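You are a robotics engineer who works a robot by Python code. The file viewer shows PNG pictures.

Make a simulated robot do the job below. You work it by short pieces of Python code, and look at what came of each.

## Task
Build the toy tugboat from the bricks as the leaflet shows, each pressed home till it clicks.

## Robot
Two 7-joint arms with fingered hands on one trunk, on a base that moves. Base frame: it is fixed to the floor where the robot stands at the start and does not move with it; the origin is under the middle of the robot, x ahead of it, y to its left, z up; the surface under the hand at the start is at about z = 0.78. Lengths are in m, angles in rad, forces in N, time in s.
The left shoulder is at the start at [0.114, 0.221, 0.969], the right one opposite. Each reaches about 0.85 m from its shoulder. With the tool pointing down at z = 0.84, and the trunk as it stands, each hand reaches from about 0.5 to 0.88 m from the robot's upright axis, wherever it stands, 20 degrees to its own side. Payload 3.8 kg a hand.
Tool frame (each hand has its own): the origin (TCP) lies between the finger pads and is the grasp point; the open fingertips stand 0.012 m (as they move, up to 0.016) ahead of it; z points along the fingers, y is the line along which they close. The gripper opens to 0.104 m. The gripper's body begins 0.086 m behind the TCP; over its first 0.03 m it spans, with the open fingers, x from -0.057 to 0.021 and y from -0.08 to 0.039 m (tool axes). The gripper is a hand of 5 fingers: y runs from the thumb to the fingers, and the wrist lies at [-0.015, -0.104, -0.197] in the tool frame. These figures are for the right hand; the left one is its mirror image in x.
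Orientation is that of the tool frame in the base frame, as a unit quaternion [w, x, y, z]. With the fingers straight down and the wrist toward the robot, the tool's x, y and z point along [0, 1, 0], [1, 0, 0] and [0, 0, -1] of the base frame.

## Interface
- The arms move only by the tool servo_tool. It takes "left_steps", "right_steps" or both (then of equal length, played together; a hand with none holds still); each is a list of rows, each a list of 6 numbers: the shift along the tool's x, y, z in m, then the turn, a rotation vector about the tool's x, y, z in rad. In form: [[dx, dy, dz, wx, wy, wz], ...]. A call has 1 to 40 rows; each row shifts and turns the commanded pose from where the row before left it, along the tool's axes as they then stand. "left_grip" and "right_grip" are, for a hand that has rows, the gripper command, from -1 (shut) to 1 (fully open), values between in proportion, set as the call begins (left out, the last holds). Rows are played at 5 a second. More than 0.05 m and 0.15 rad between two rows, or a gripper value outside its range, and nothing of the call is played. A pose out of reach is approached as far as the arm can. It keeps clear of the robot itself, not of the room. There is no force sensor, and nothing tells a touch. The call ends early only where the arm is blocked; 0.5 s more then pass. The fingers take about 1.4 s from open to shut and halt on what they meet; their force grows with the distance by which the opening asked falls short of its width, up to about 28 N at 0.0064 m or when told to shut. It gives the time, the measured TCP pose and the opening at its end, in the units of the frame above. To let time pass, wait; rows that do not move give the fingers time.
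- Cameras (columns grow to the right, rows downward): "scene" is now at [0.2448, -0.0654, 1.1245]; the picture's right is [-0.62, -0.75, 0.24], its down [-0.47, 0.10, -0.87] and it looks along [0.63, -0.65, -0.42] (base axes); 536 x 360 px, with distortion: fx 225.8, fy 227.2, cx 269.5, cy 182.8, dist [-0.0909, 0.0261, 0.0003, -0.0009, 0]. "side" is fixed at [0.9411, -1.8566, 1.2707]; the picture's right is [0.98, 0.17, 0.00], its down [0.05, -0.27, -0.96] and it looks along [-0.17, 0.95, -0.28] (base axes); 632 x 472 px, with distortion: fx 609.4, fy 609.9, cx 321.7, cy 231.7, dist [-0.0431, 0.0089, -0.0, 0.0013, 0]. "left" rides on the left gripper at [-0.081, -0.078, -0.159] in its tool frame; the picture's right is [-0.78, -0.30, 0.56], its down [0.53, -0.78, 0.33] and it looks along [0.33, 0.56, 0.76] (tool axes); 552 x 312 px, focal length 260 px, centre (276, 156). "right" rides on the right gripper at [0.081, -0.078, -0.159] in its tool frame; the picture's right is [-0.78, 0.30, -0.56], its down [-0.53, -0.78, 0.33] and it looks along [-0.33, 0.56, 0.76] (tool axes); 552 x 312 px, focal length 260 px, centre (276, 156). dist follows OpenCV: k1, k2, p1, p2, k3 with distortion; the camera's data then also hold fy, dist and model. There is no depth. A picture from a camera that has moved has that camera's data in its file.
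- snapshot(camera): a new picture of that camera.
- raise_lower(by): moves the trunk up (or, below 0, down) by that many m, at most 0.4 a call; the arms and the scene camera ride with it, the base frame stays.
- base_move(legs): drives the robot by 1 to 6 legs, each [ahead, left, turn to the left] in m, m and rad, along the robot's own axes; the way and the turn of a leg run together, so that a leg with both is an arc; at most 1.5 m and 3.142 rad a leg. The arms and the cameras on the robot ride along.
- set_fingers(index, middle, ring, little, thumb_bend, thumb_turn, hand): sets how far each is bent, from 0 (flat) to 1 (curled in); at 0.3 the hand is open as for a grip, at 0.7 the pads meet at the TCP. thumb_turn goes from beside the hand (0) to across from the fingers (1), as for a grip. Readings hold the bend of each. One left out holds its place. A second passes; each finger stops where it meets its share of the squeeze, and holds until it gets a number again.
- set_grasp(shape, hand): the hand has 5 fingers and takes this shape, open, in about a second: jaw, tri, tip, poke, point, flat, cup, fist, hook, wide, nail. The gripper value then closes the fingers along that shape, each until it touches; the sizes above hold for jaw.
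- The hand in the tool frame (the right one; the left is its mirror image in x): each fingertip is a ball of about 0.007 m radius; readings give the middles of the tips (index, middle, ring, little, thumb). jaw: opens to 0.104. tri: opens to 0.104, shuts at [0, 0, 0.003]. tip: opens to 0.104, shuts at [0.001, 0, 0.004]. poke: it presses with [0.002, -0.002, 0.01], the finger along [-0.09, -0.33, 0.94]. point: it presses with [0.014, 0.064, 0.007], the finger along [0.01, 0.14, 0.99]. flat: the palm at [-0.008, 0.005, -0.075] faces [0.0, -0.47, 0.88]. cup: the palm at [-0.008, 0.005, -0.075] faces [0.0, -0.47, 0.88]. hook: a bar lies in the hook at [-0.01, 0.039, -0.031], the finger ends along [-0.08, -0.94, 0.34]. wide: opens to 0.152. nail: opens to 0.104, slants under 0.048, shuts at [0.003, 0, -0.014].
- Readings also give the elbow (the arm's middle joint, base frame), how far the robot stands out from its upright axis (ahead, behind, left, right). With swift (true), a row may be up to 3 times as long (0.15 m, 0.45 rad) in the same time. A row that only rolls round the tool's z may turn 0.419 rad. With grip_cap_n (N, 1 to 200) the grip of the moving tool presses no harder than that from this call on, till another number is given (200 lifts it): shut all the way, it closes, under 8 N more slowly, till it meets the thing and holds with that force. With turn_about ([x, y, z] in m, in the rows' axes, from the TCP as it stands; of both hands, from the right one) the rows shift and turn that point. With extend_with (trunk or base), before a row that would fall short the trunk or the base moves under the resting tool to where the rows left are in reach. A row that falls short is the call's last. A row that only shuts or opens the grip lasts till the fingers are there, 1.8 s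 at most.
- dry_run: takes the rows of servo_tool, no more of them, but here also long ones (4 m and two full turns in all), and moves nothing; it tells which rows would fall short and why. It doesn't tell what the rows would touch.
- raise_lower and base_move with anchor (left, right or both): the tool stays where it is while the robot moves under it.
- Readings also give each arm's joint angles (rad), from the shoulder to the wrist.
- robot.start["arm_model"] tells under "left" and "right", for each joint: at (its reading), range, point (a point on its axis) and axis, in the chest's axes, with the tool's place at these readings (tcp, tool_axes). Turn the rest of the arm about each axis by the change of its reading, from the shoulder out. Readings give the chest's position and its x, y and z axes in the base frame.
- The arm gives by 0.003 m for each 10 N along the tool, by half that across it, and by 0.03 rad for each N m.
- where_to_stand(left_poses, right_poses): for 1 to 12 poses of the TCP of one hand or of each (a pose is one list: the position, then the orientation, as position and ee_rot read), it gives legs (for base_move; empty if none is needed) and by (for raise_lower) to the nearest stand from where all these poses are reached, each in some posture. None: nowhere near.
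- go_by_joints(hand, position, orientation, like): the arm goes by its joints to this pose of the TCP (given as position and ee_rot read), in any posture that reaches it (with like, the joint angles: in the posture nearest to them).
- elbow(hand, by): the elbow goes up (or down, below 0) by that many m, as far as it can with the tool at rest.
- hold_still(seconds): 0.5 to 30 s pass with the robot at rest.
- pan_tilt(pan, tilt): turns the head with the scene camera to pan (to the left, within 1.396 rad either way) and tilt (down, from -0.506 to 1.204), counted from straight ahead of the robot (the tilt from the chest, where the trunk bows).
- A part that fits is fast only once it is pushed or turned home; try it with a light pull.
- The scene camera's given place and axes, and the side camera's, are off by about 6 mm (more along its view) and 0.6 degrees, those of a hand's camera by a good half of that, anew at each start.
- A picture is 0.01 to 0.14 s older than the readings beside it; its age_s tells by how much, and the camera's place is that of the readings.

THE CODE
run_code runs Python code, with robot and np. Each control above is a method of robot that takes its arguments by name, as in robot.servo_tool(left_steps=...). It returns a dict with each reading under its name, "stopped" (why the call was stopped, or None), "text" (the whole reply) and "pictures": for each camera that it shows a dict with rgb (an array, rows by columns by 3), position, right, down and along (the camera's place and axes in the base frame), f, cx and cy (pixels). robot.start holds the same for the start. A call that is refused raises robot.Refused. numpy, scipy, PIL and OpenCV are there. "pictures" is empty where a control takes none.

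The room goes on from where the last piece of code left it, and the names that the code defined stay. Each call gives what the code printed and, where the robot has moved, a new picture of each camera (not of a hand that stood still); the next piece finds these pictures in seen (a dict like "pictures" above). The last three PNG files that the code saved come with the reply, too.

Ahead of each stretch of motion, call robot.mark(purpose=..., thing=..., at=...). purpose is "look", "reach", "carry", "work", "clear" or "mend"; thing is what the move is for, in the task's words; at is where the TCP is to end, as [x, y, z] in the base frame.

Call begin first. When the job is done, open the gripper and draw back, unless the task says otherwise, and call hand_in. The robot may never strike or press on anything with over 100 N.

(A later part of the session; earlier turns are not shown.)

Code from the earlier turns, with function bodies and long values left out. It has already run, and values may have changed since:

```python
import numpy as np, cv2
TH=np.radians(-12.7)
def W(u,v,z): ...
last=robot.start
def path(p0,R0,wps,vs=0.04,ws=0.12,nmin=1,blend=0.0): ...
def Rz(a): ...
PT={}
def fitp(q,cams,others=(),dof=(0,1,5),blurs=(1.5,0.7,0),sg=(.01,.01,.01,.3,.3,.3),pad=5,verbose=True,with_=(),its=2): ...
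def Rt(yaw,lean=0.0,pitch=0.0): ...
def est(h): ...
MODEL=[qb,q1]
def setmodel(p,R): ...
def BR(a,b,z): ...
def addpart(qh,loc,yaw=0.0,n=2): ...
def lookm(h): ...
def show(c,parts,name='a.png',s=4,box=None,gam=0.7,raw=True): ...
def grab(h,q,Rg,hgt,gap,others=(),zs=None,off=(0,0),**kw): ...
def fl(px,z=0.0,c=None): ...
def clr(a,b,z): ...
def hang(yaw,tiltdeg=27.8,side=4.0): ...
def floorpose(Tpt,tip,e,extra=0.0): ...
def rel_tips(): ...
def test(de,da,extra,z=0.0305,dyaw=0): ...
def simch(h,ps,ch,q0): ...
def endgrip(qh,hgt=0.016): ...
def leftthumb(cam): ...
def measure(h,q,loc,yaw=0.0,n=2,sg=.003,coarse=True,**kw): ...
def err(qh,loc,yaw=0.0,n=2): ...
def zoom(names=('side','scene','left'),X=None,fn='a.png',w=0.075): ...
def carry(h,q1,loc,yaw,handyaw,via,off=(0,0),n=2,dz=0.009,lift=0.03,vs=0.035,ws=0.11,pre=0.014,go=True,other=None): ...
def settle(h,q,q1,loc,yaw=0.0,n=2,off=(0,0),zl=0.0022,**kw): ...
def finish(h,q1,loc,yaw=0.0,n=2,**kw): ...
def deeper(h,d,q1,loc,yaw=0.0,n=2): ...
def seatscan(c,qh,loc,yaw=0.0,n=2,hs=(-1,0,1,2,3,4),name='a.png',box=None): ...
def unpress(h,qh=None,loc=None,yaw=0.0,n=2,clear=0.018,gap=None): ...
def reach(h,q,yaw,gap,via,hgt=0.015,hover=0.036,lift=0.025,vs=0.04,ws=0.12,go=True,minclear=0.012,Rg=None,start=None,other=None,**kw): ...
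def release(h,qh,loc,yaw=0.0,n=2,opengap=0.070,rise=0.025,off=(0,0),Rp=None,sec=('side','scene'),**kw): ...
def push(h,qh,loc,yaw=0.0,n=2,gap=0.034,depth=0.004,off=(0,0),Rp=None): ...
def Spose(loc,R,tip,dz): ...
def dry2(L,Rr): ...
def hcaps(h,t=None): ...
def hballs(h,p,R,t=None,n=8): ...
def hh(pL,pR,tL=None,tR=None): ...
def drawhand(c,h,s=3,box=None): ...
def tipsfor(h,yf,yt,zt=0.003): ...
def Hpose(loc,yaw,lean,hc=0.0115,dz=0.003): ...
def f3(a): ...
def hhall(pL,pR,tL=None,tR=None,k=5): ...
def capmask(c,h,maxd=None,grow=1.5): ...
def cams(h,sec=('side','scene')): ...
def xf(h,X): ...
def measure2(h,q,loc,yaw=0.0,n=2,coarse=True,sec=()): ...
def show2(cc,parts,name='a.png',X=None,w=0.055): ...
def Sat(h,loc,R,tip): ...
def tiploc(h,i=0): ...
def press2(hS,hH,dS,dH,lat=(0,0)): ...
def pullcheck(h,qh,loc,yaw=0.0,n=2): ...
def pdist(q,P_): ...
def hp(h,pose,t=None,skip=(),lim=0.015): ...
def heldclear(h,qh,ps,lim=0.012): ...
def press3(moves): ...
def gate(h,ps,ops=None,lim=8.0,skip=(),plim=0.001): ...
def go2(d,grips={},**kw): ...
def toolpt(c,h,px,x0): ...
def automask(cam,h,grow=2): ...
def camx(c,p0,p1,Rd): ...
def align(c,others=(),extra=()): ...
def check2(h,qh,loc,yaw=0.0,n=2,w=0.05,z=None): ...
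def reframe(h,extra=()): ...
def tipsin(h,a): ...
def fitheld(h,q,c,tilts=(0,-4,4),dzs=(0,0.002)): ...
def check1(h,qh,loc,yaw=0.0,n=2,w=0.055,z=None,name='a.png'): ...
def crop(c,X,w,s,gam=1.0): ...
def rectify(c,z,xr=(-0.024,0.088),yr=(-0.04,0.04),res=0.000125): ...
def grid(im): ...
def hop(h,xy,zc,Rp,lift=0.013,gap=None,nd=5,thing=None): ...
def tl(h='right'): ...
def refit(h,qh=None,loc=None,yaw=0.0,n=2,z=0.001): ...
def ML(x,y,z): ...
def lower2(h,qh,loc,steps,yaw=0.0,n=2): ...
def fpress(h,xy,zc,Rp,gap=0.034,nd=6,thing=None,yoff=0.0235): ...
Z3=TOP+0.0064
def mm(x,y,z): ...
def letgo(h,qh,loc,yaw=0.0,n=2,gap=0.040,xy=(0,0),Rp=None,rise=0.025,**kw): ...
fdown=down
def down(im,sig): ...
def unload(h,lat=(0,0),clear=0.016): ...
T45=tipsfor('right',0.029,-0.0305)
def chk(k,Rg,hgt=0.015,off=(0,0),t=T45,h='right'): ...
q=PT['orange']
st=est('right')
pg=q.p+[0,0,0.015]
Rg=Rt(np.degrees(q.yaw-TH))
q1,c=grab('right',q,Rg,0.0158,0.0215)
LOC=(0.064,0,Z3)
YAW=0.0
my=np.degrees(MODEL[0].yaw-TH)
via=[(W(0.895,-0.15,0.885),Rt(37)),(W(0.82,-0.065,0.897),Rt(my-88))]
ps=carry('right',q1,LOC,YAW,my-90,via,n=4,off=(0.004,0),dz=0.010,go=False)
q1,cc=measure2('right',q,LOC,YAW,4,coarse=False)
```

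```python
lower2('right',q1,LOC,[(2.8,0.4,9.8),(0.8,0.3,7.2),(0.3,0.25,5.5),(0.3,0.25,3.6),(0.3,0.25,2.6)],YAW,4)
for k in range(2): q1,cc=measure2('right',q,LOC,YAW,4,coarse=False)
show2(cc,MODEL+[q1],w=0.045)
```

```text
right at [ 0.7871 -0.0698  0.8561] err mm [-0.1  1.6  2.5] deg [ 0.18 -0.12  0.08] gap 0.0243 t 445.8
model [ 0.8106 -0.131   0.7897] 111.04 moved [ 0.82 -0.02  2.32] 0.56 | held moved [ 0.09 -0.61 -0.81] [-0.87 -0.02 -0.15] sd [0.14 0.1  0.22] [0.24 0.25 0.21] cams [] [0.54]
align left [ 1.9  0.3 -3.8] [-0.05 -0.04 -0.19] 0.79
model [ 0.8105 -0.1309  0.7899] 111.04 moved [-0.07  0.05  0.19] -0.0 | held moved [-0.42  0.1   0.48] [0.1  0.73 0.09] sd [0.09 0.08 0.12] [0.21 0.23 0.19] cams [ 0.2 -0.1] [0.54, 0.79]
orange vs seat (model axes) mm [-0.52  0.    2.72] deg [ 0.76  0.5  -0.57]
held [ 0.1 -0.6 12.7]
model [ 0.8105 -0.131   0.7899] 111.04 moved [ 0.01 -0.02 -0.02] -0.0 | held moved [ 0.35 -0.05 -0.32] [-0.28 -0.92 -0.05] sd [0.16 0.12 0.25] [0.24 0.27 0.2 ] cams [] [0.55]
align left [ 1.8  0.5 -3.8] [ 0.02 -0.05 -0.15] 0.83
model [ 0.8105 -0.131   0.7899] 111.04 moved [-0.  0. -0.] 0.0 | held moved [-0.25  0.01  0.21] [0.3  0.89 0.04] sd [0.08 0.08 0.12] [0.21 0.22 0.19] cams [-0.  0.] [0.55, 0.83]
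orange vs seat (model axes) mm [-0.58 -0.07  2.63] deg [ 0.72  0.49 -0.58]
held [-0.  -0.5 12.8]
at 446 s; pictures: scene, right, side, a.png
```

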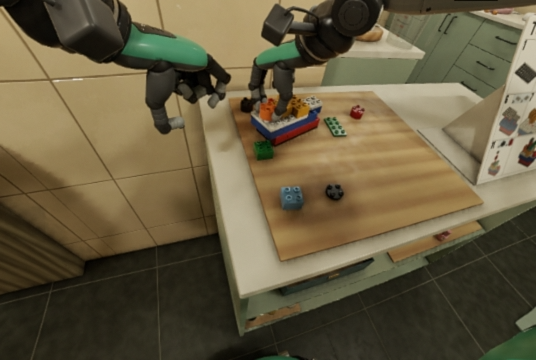

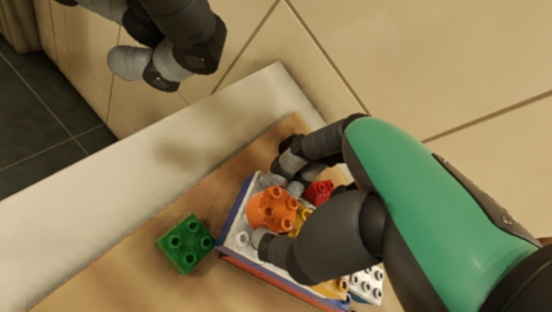

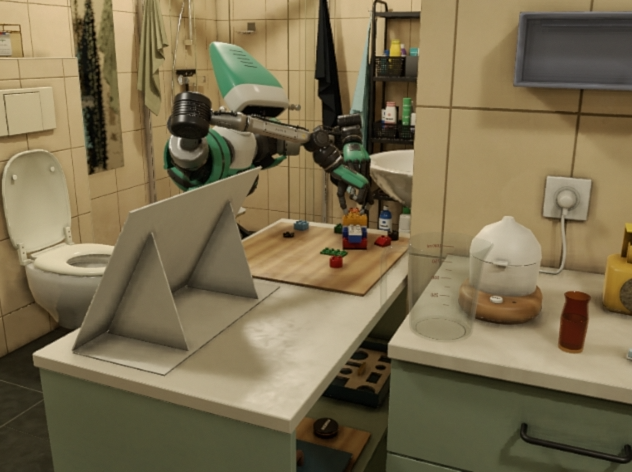

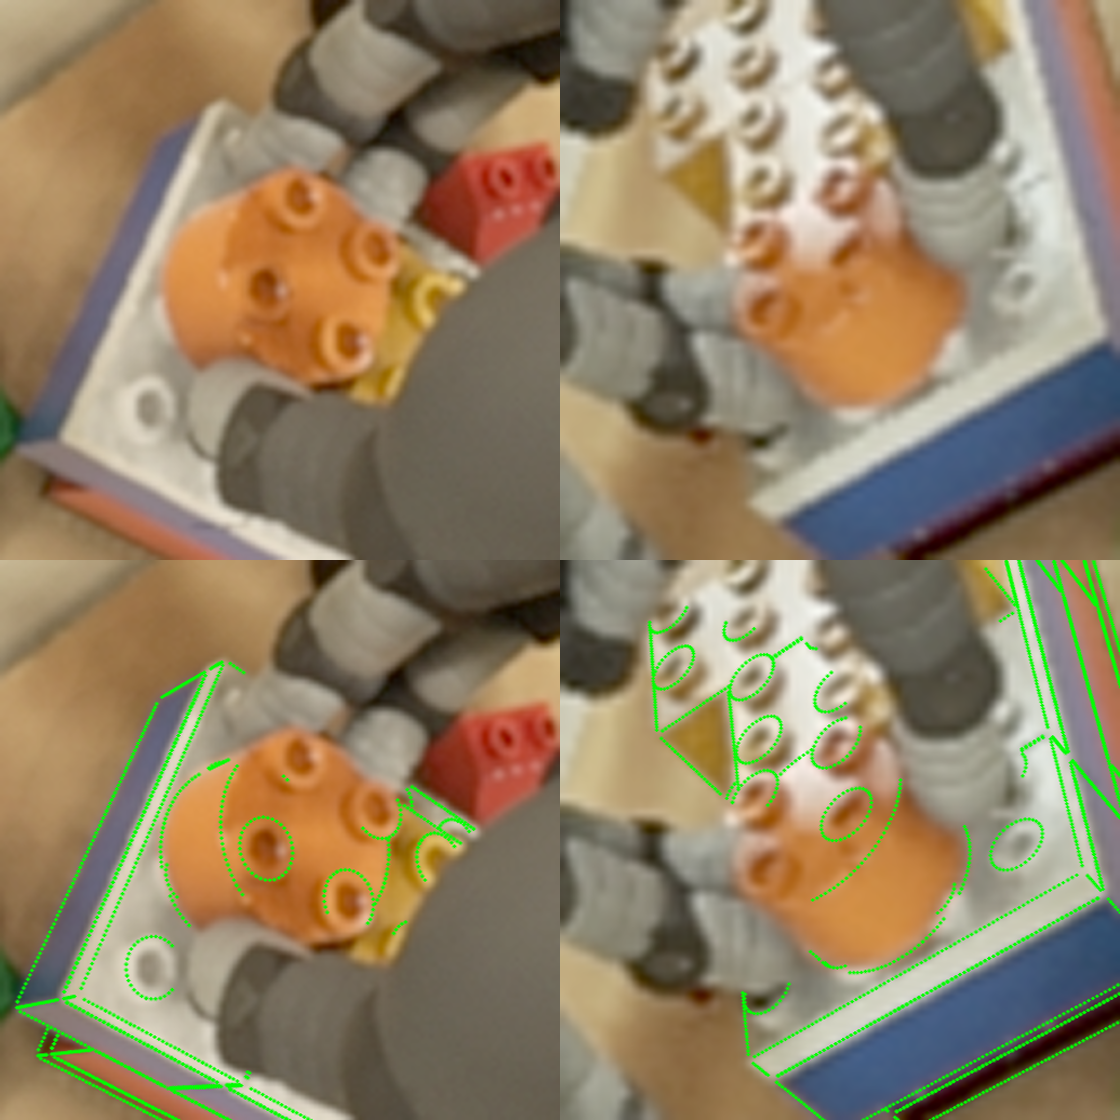

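```python
cc=letgo('right',q1,LOC,YAW,4,gap=0.041,Rp=Rt(21))
```

```text
right at [ 0.7642 -0.0794  0.8878] err mm [1.8 1.5 2.5] deg [ 0.05 -0.16 -0.02] gap 0.0392 t 448.6
model [ 0.8097 -0.1288  0.789 ] 110.95 moved [-0.06  0.    0.01] -0.05 | held moved [-1.1   0.37  2.52] [ 0.42 -1.94 -0.24] sd [0.18 0.13 0.33] [0.25 0.29 0.24] cams [] [0.57]
orange vs seat (model axes) mm [0.67 0.56 5.52] deg [-1.96  0.3  -0.19]
0 [71.8 -2.4 94.6]
1 [54.6 -2.1 94.3]
4 [63.5 53.4 95.2]
at 449 s; pictures: scene, right, side, a.png
```

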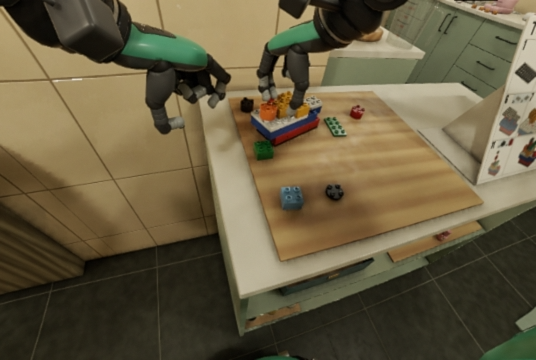

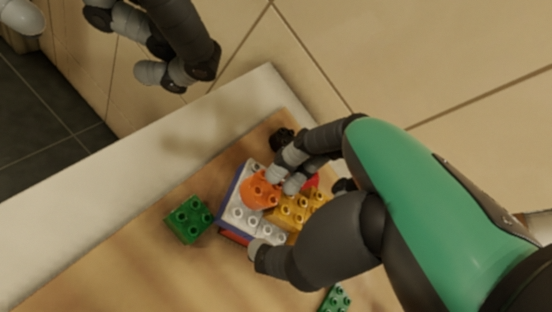

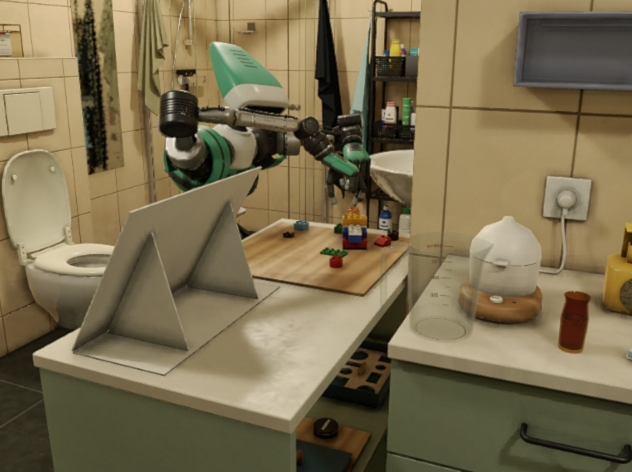

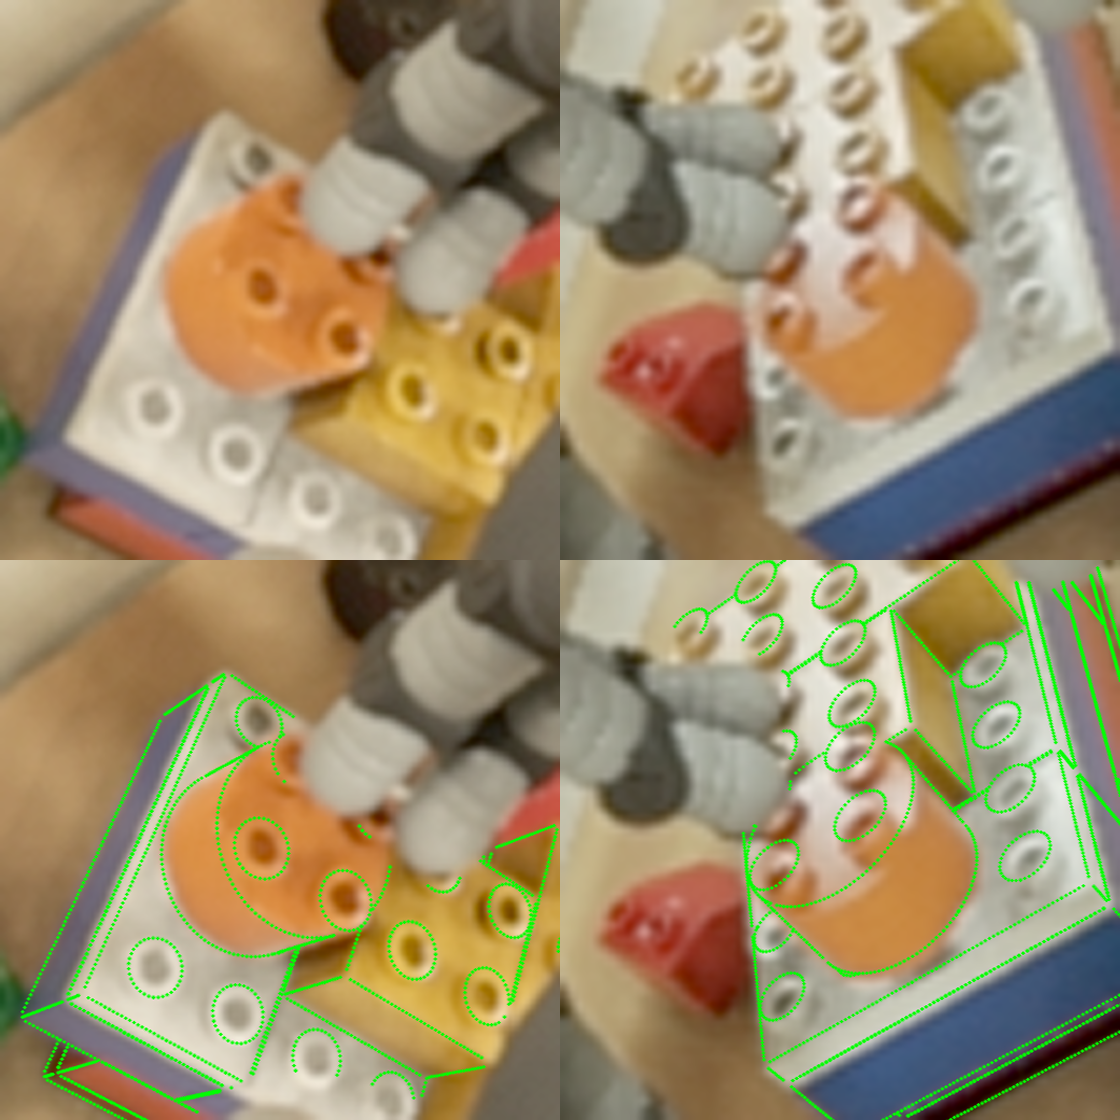

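```python
cc=check2('right',q1,LOC,YAW,4,w=0.04,z=0.0035);c=lookm('right');seatscan(c,q1,LOC,YAW,4,hs=(1,2,3,4,5),name='b.png')
```

```text
align left [ 0.5  2.  -3.1] [ 0.12  0.15 -0.1 ] 0.96
model [ 0.8099 -0.1288  0.7888] 111.01 moved [-0.15  0.02  0.2 ] -0.04 | held moved [ 0.19 -0.23 -0.28] [ 0.19 -1.26 -0.07] sd [0.09 0.07 0.11] [0.21 0.21 0.19] cams [ 0.4 -0. ] [0.56, 0.96]
orange vs seat (model axes) mm [-0.4  -0.38  3.02] deg [-1.25  0.27 -0.03]
seat scan [(1, 0.553), (2, 0.535), (3, 0.534), (4, 0.536), (5, 0.54)]
at 449 s; pictures: a.png, b.png
```

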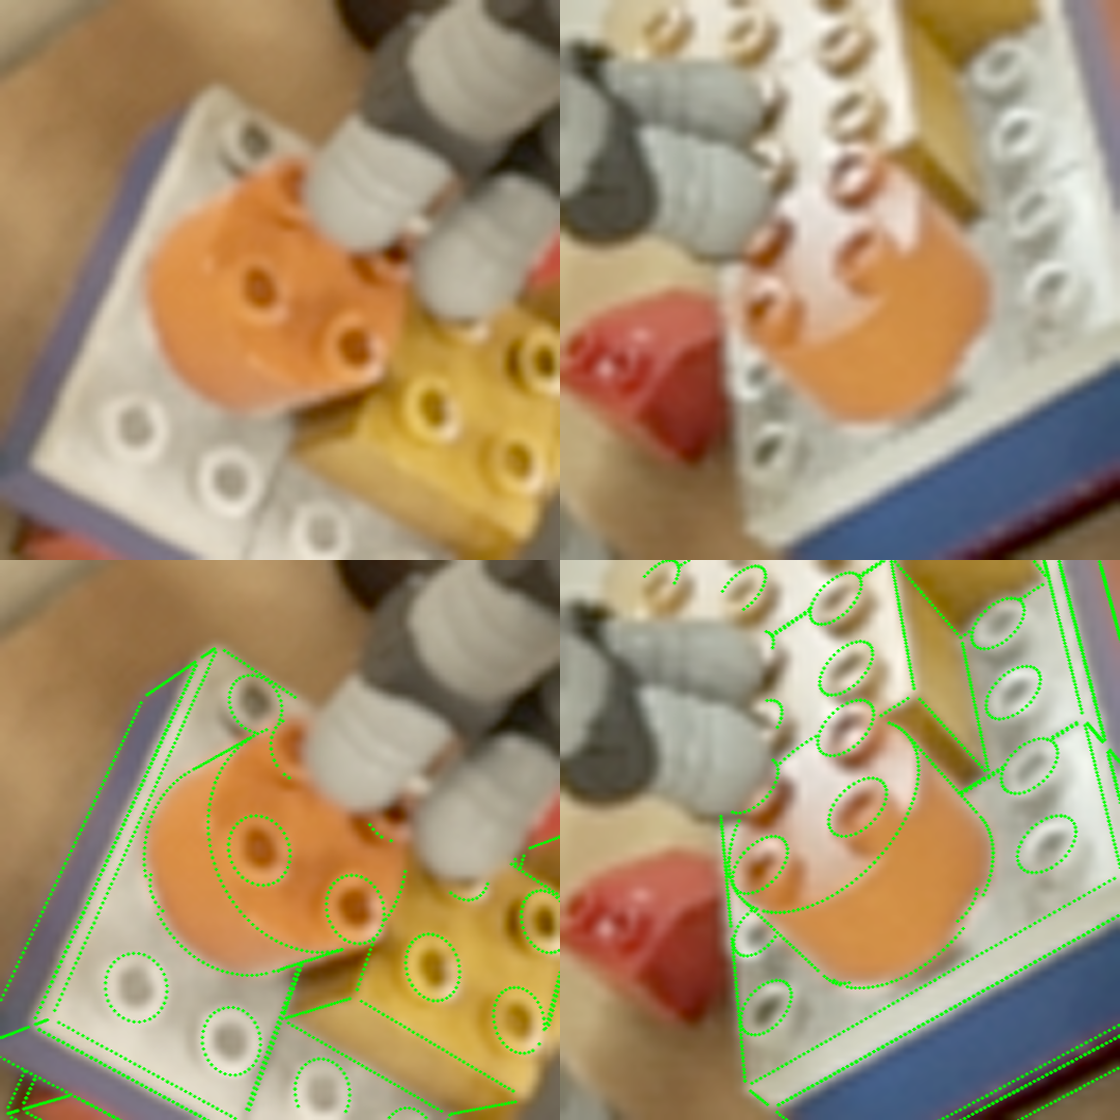

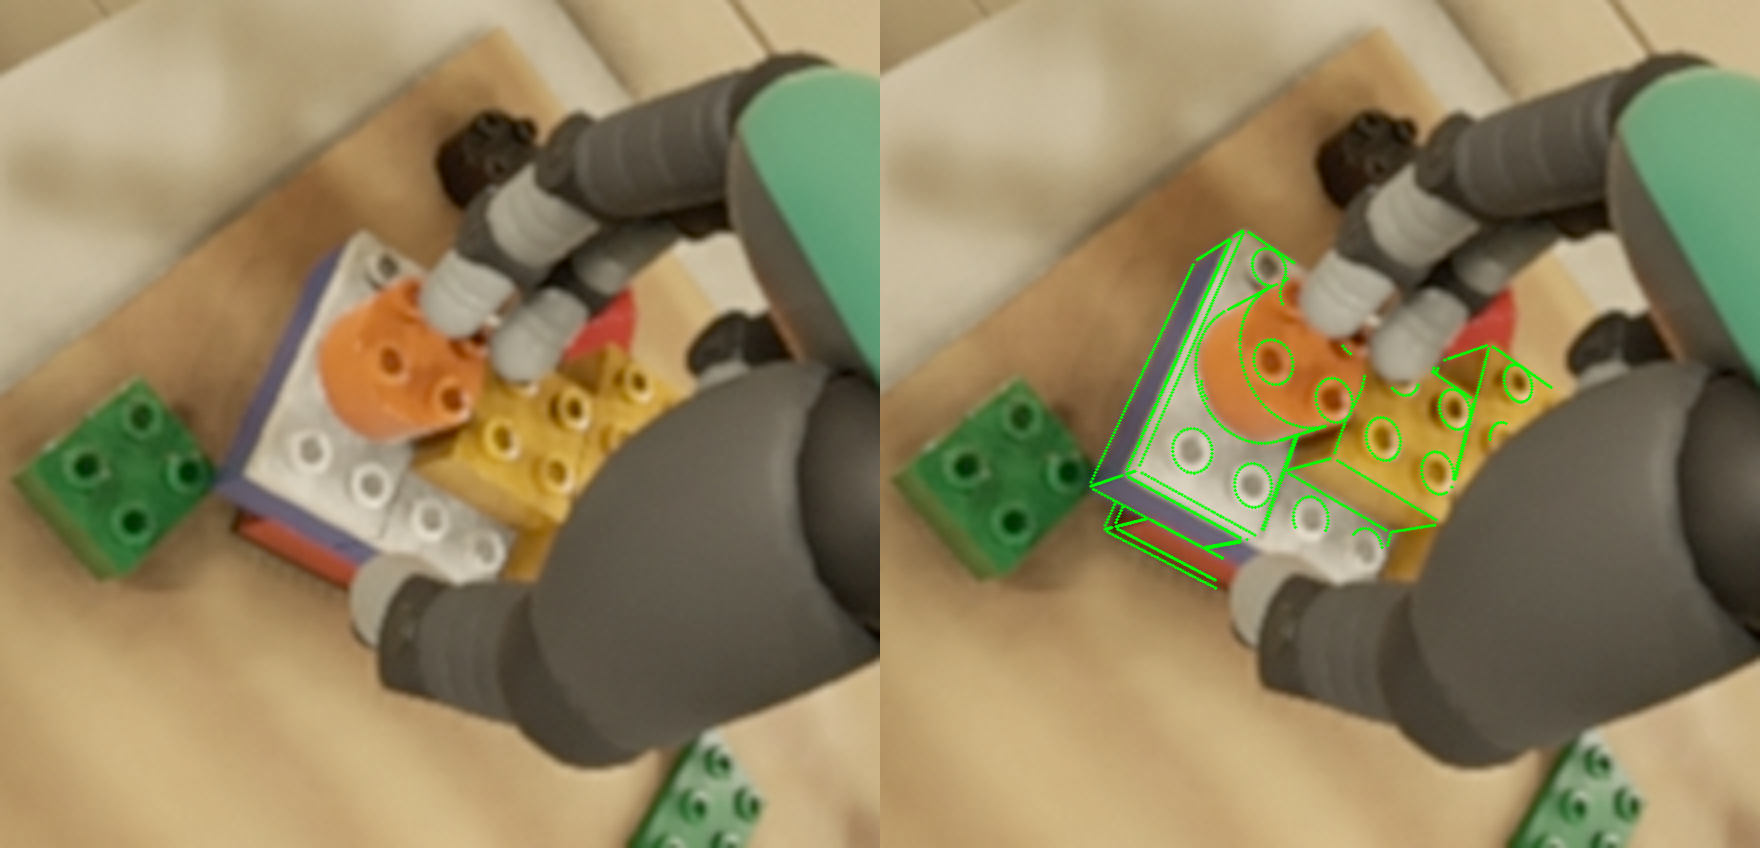

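```python
fdown('right',q1,LOC,13.5,xy=(-0.0015,0),ballh=8.5)
c=lookm('right');seatscan(c,q1,LOC,YAW,4,name='b.png');cc=check2('right',q1,LOC,YAW,4,w=0.04,z=0.001)
```

```text
[[-0.5, 1.6, -5.7], [-0.8, 2.2, -12.6], [-0.8, 1.8, -16.8], [-0.8, 1.3, -20.9], [-0.8, 0.8, -25.0], [-0.8, 0.3, -29.1]]
right [ 0.7626 -0.0833  0.8694] lag [-1.5  0.3 13.2] deg [ 0.51 -1.44 -0.01] [[9.5, 25.3, 3.2], [-9.5, 25.2, 2.8], [0.4, -27.8, 3.1]]
t 450.4
0 [68.9  2.4 78. ]
1 [49.9  2.5 78.4]
4 [59.9 55.5 76.7]
seat scan [(-1, 0.597), (0, 0.589), (1, 0.597), (2, 0.597), (3, 0.601), (4, 0.617)]
align left [ 3.2  2.9 -5.5] [ 0.2   0.17 -0.02] 0.94
model [ 0.8083 -0.1319  0.7898] 110.93 moved [-0.11 -0.01  0.12] -0.02 | held moved [ 0.03 -0.06 -0.76] [-0.31 -0.91  0.42] sd [0.12 0.1  0.19] [0.26 0.28 0.27] cams [0.3 0.1] [0.57, 0.94]
orange vs seat (model axes) mm [-0.2  -0.22  0.12] deg [-0.74  0.61  0.44]
at 450 s; pictures: scene, right, side, b.png, a.png
```

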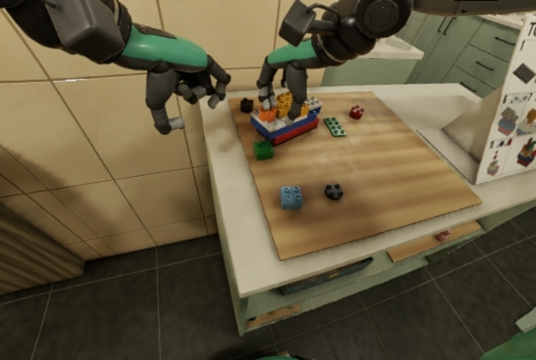

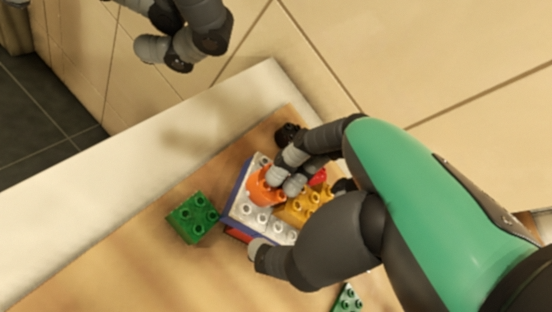

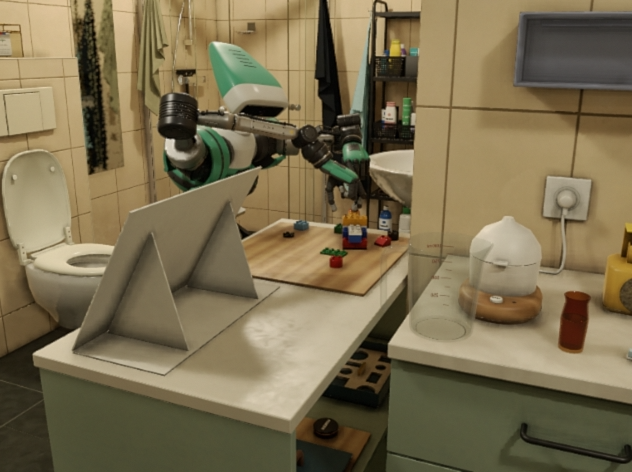

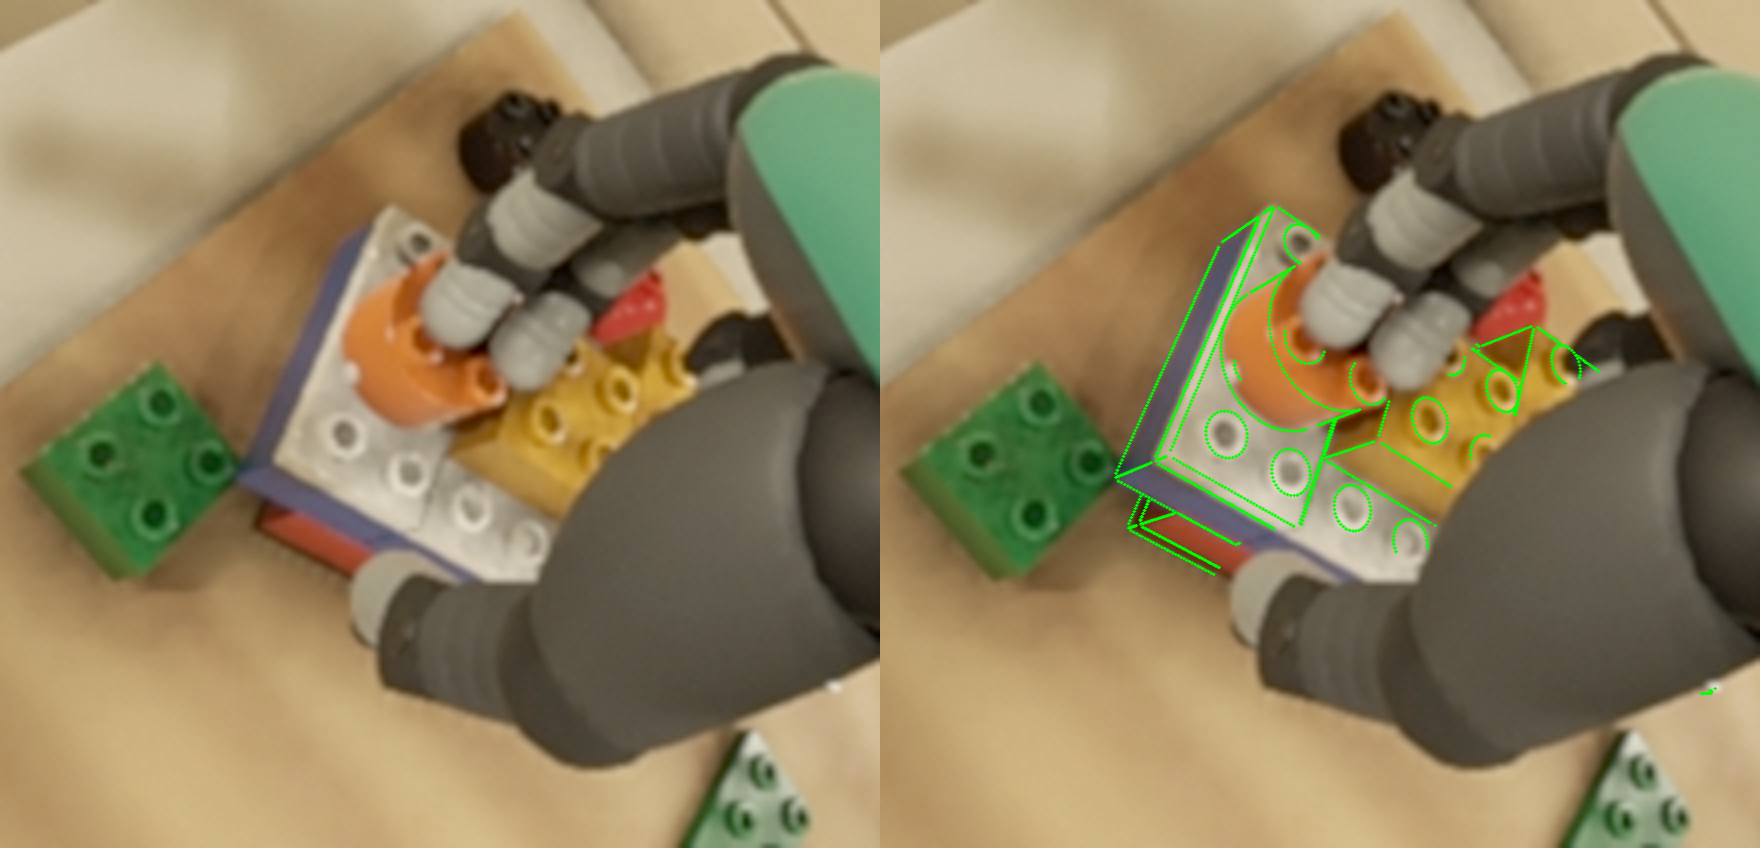

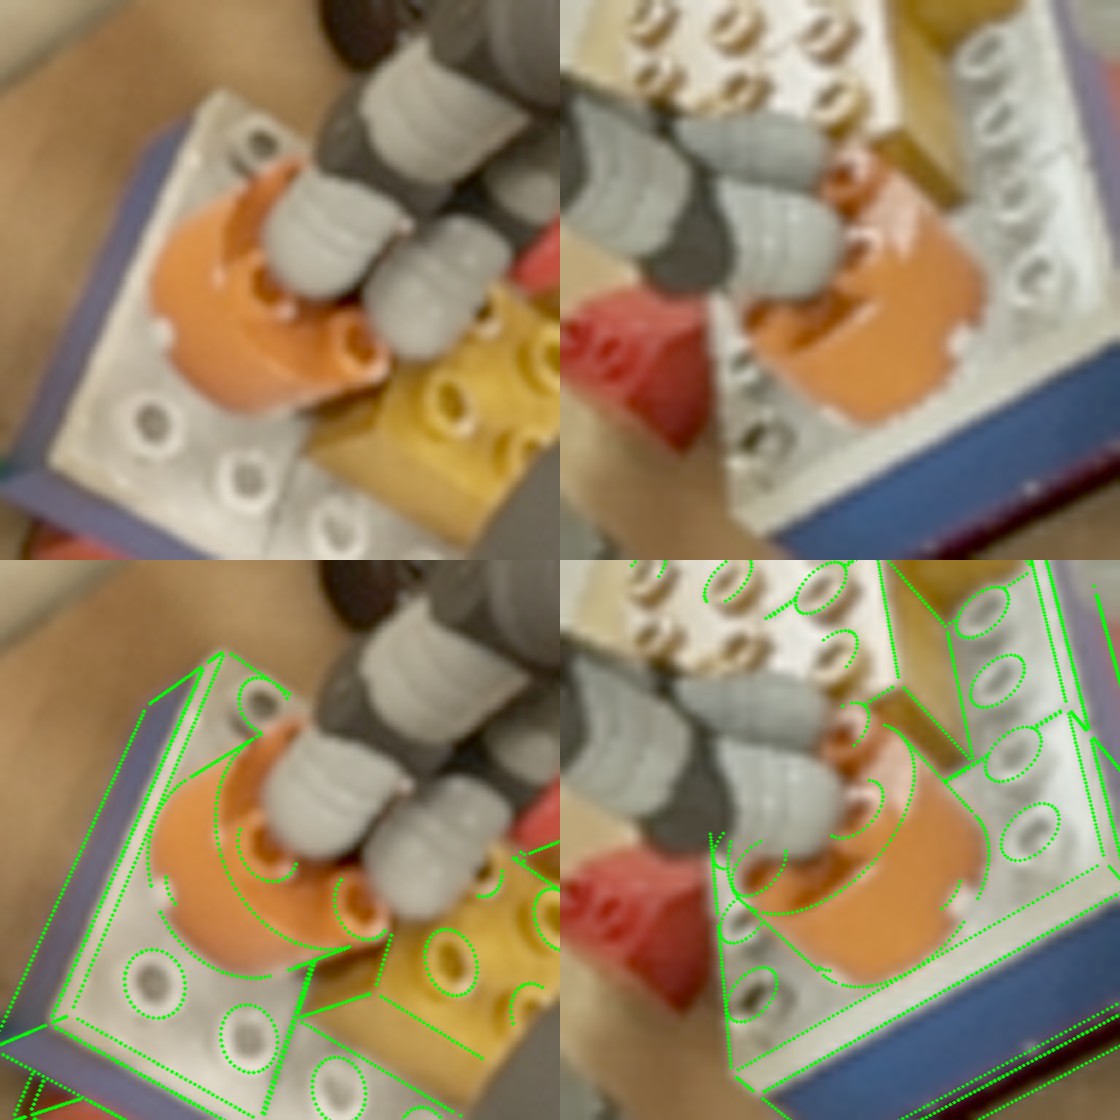

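```python
unload('right',(0,2.0),clear=0.018)
c=refit('right',q1,LOC,YAW,4,z=0);seatscan(c,q1,LOC,YAW,4);addpart(q1,LOC,YAW,4);setmodel(np.r_[MODEL[0].p[:2],0.7885],Rz(MODEL[0].yaw))
q=PT['slope'];Rg=Rt(-27.3);chk('slope',Rg,off=(0.0045,0))
via=[(W(0.83,-0.10,0.893),Rt(-2)),(W(0.882,-0.117,0.885),Rt(-24))]
st=est('right');pg=q.p+[0,0,0.015];ps=path(*st,via+[(pg+[0,0,0.052],Rg),(pg+[0,0,0.04],Rg)],vs=0.03)
print([hp('right',p_,T45,lim=0.010) for p_ in ps]);gate('right',ps+[(pg,Rg)],skip=('slope',))
reach('right',q,0,0.045,via,Rg=Rg,lift=0,vs=0.03,hover=0.04,go=False)
```

```text
right at [ 0.7618 -0.0806  0.8888] err mm [1.3 1.9 1.4] deg [ 0.09 -0.31  0.05] gap 0.0406 t 452.0
base uv [ 0.8105 -0.1289  0.7885] yaw 109.58 | moved mm [2.25 2.93 0.  ] deg [ 0.    0.   -1.35] | sd [0.04 0.02 0.05] cost [0.67]
seat scan [(-1, 0.602), (0, 0.598), (1, 0.614), (2, 0.62), (3, 0.62), (4, 0.629)]
slope {'blueA': (6.9, 18, 0), 'blueD': (10.9, 13, 0), 'yel4': (6.3, 19, 0), 'redA': (10.4, 17, 0), 'redB': (17.2, 18, 0), 'white4': (6.9, 18, 0), 'base': (14.2, 17, 0)}
[[], [], [], [], [], [], [], [], [('yel4', 8.0, 17)], [('yel4', 6.0, 18), ('white4', 9.5, 17)]]
hands min 58.6 hits []
rows 10 ikerr 0.0001 clear [0.215 0.318] elbow [ 0.533 -0.276  1.09 ] minz 1.09 [-0.66  2.54  0.89  1.57  1.35 -1.1   1.48]
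at 452 s; pictures: scene, right, side, a.png
```

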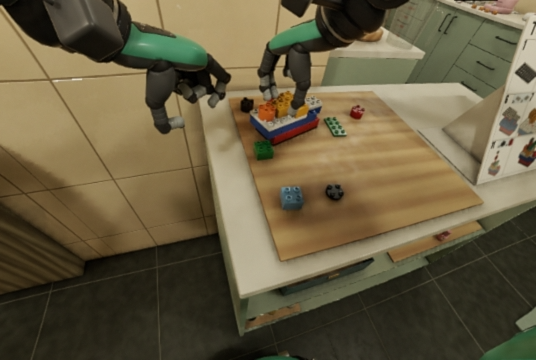

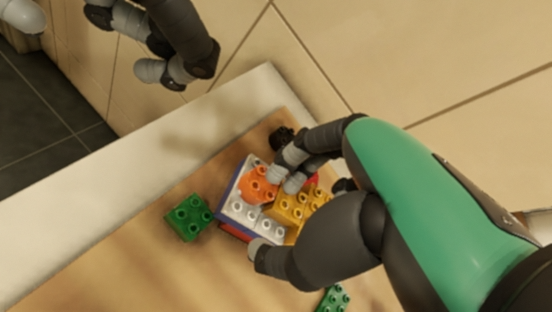

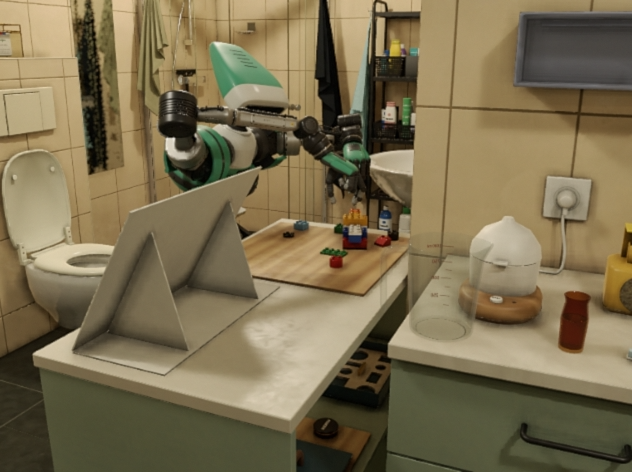

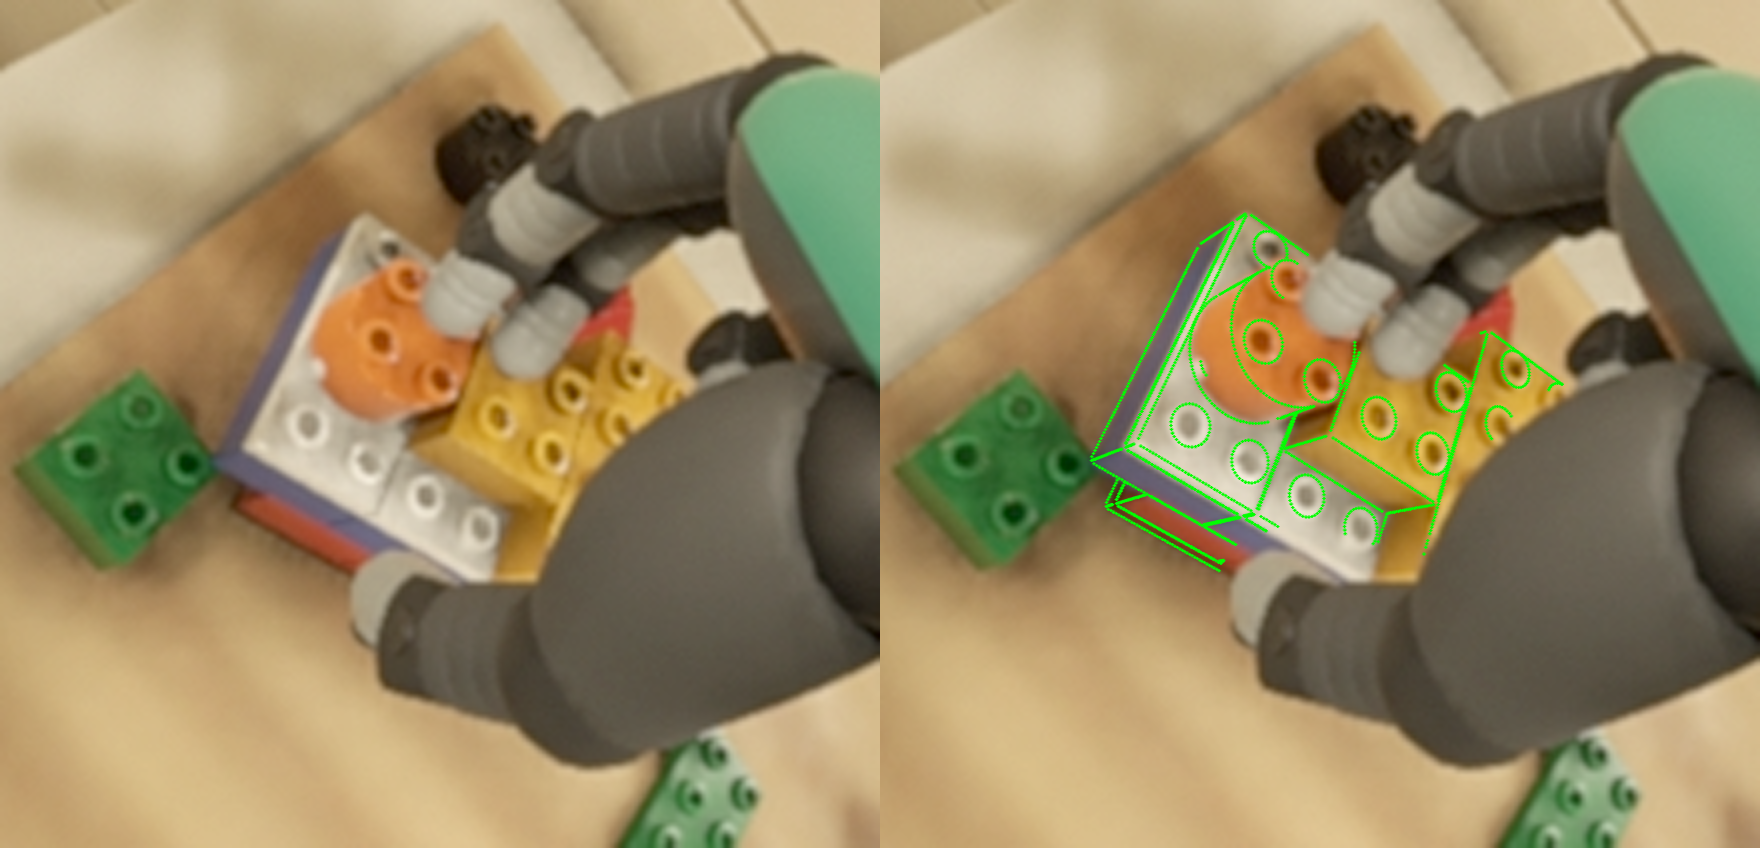

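```python
Rg=Rt(-27.3,0,4);via=[(W(0.83,-0.10,0.893),Rt(-2,0,2)),(W(0.885,-0.118,0.885),Rt(-24,0,4))]
c=reach('right',q,0,0.044,via,Rg=Rg,lift=0,vs=0.03,hover=0.045)
fitp(MODEL[0],c,with_=MODEL[1:],dof=(0,1,5),blurs=(3,2,1,0));T44=np.array(last['right_fingertips']);chk('slope',Rg,off=(0.0045,0),t=T44)
```

```text
rows 10 ikerr 0.0002 clear [0.211 0.318] elbow [ 0.536 -0.276  1.084] minz 1.084 [-0.69  2.54  0.93  1.51  1.43 -1.12  1.39]
right [ 0.8863 -0.1195  0.8486] t 455.1 elbow [ 0.5303 -0.2787  1.0875] tri [0.53, 0.53, 0.95, 0.96, 0.54, 1.0]
slope uv [ 0.8855 -0.1183  0.787 ] yaw -118.35 | moved mm [-0.17  1.64  0.  ] deg [ 0.    0.   -1.11] | sd [0.03 0.03 0.13] cost [0.22]
base uv [ 0.8105 -0.1279  0.7885] yaw 109.84 | moved mm [-0.04  1.07  0.  ] deg [0.   0.   0.26] | sd [0.01 0.01 0.01] cost [0.5]
slope {'blueA': (8.9, 18, 0), 'blueD': (12.0, 13, 0), 'yel4': (8.9, 18, 0.01), 'redA': (12.0, 17, 0), 'white4': (8.9, 18, 0), 'base': (15.8, 17, 0)}
at 455 s; pictures: scene, right, side, a.png
```

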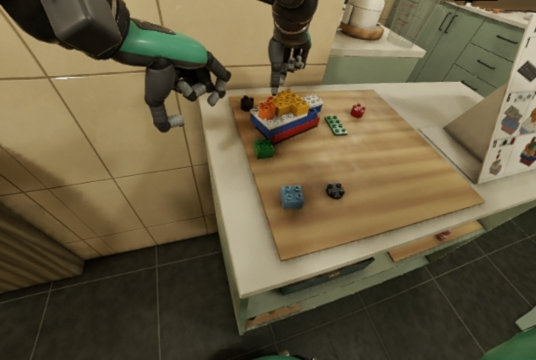

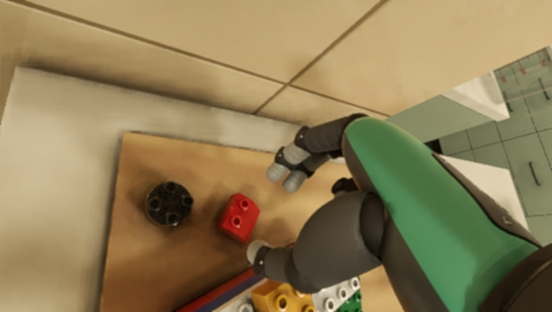

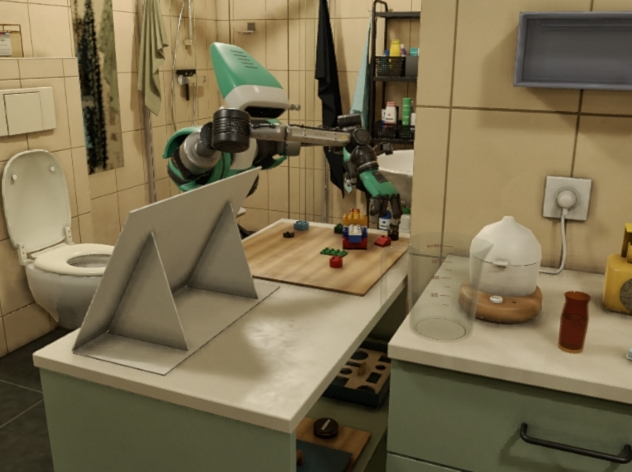

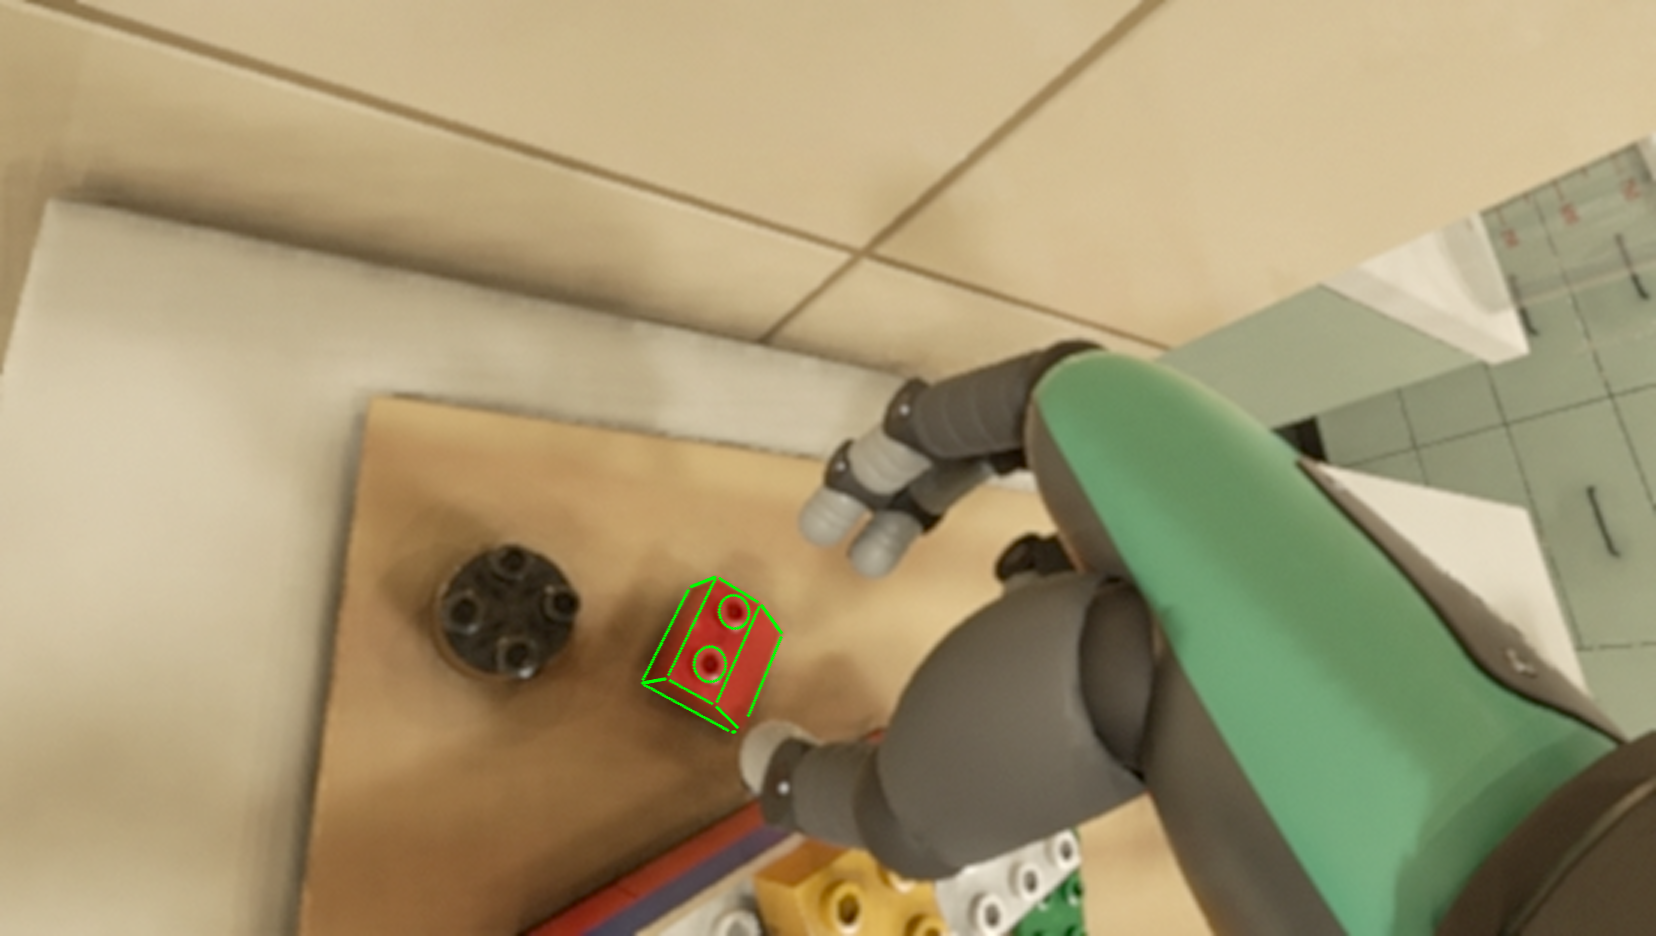

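```python
Rg=Rt(np.degrees(q.yaw-TH)+90,0,4)
q1,c=grab('right',q,Rg,0.015,0.022,others=MODEL,off=(0.0035,0));show(c,[q1],'b.png')
LOC=(-0.064,0,Z3);YAW=np.pi;my=np.degrees(MODEL[0].yaw-TH)
via=[(W(0.888,-0.125,0.868),Rt(-25,0,4)),(W(0.862,-0.18,0.882),Rt(5,0,4))]
ps=carry('right',q1,LOC,YAW,my-90,via,n=1,dz=0.010,go=False);gate('right',ps,skip=('slope',),plim=0.004);print(heldclear('right',q1,ps))
```

```text
right at [ 0.8859 -0.1154  0.8035] err mm [-1.3 -0.2  1.5] deg [ 0.31 -0.56  0.21] gap 0.0435 t 457.4
slope uv [ 0.8844 -0.1189  0.787 ] yaw -116.66 | moved mm [-1.09 -0.66  0.  ] deg [0.   0.   1.69] | sd [0.03 0.03 0.16] cost [0.25]
in tool [-3.   2.3 15.7] elbow [ 0.5403 -0.2802  1.0752]
right at [ 0.8886 -0.1159  0.803 ] gap 0.0301 t 458.2
[[9.2, 22.1, 4.2], [-8.0, 21.0, 4.3], [-0.3, -21.5, 2.8]]
slope uv [ 0.8853 -0.1181  0.787 ] yaw -117.64 | moved mm [0.85 0.83 0.  ] deg [ 2.4  -0.   -0.96] | sd [0.1  0.12 0.27 0.27 0.25] cost [0.25]
held [-3.7  0.6 14.5]
rows 14 ikerr 0.0001 clear [0.175 0.225] elbow [ 0.451 -0.372  1.048] minz 1.048 [-0.64  2.07  1.14  1.69  1.66 -1.03  0.26]
hands min 71.6 hits []
[(19, 'blueA'), (19, 'yel4'), (21, 'yel4'), (24, 'yel4'), (23, 'yel4'), (24, 'whiteB'), (23, 'whiteB'), (23, 'whiteB'), (22, 'whiteB'), (21, 'whiteB'), (20, 'whiteB'), (13, 'whiteB'), (8, 'whiteB'), (6, 'whiteB')]
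at 458 s; pictures: scene, right, side, b.png
```

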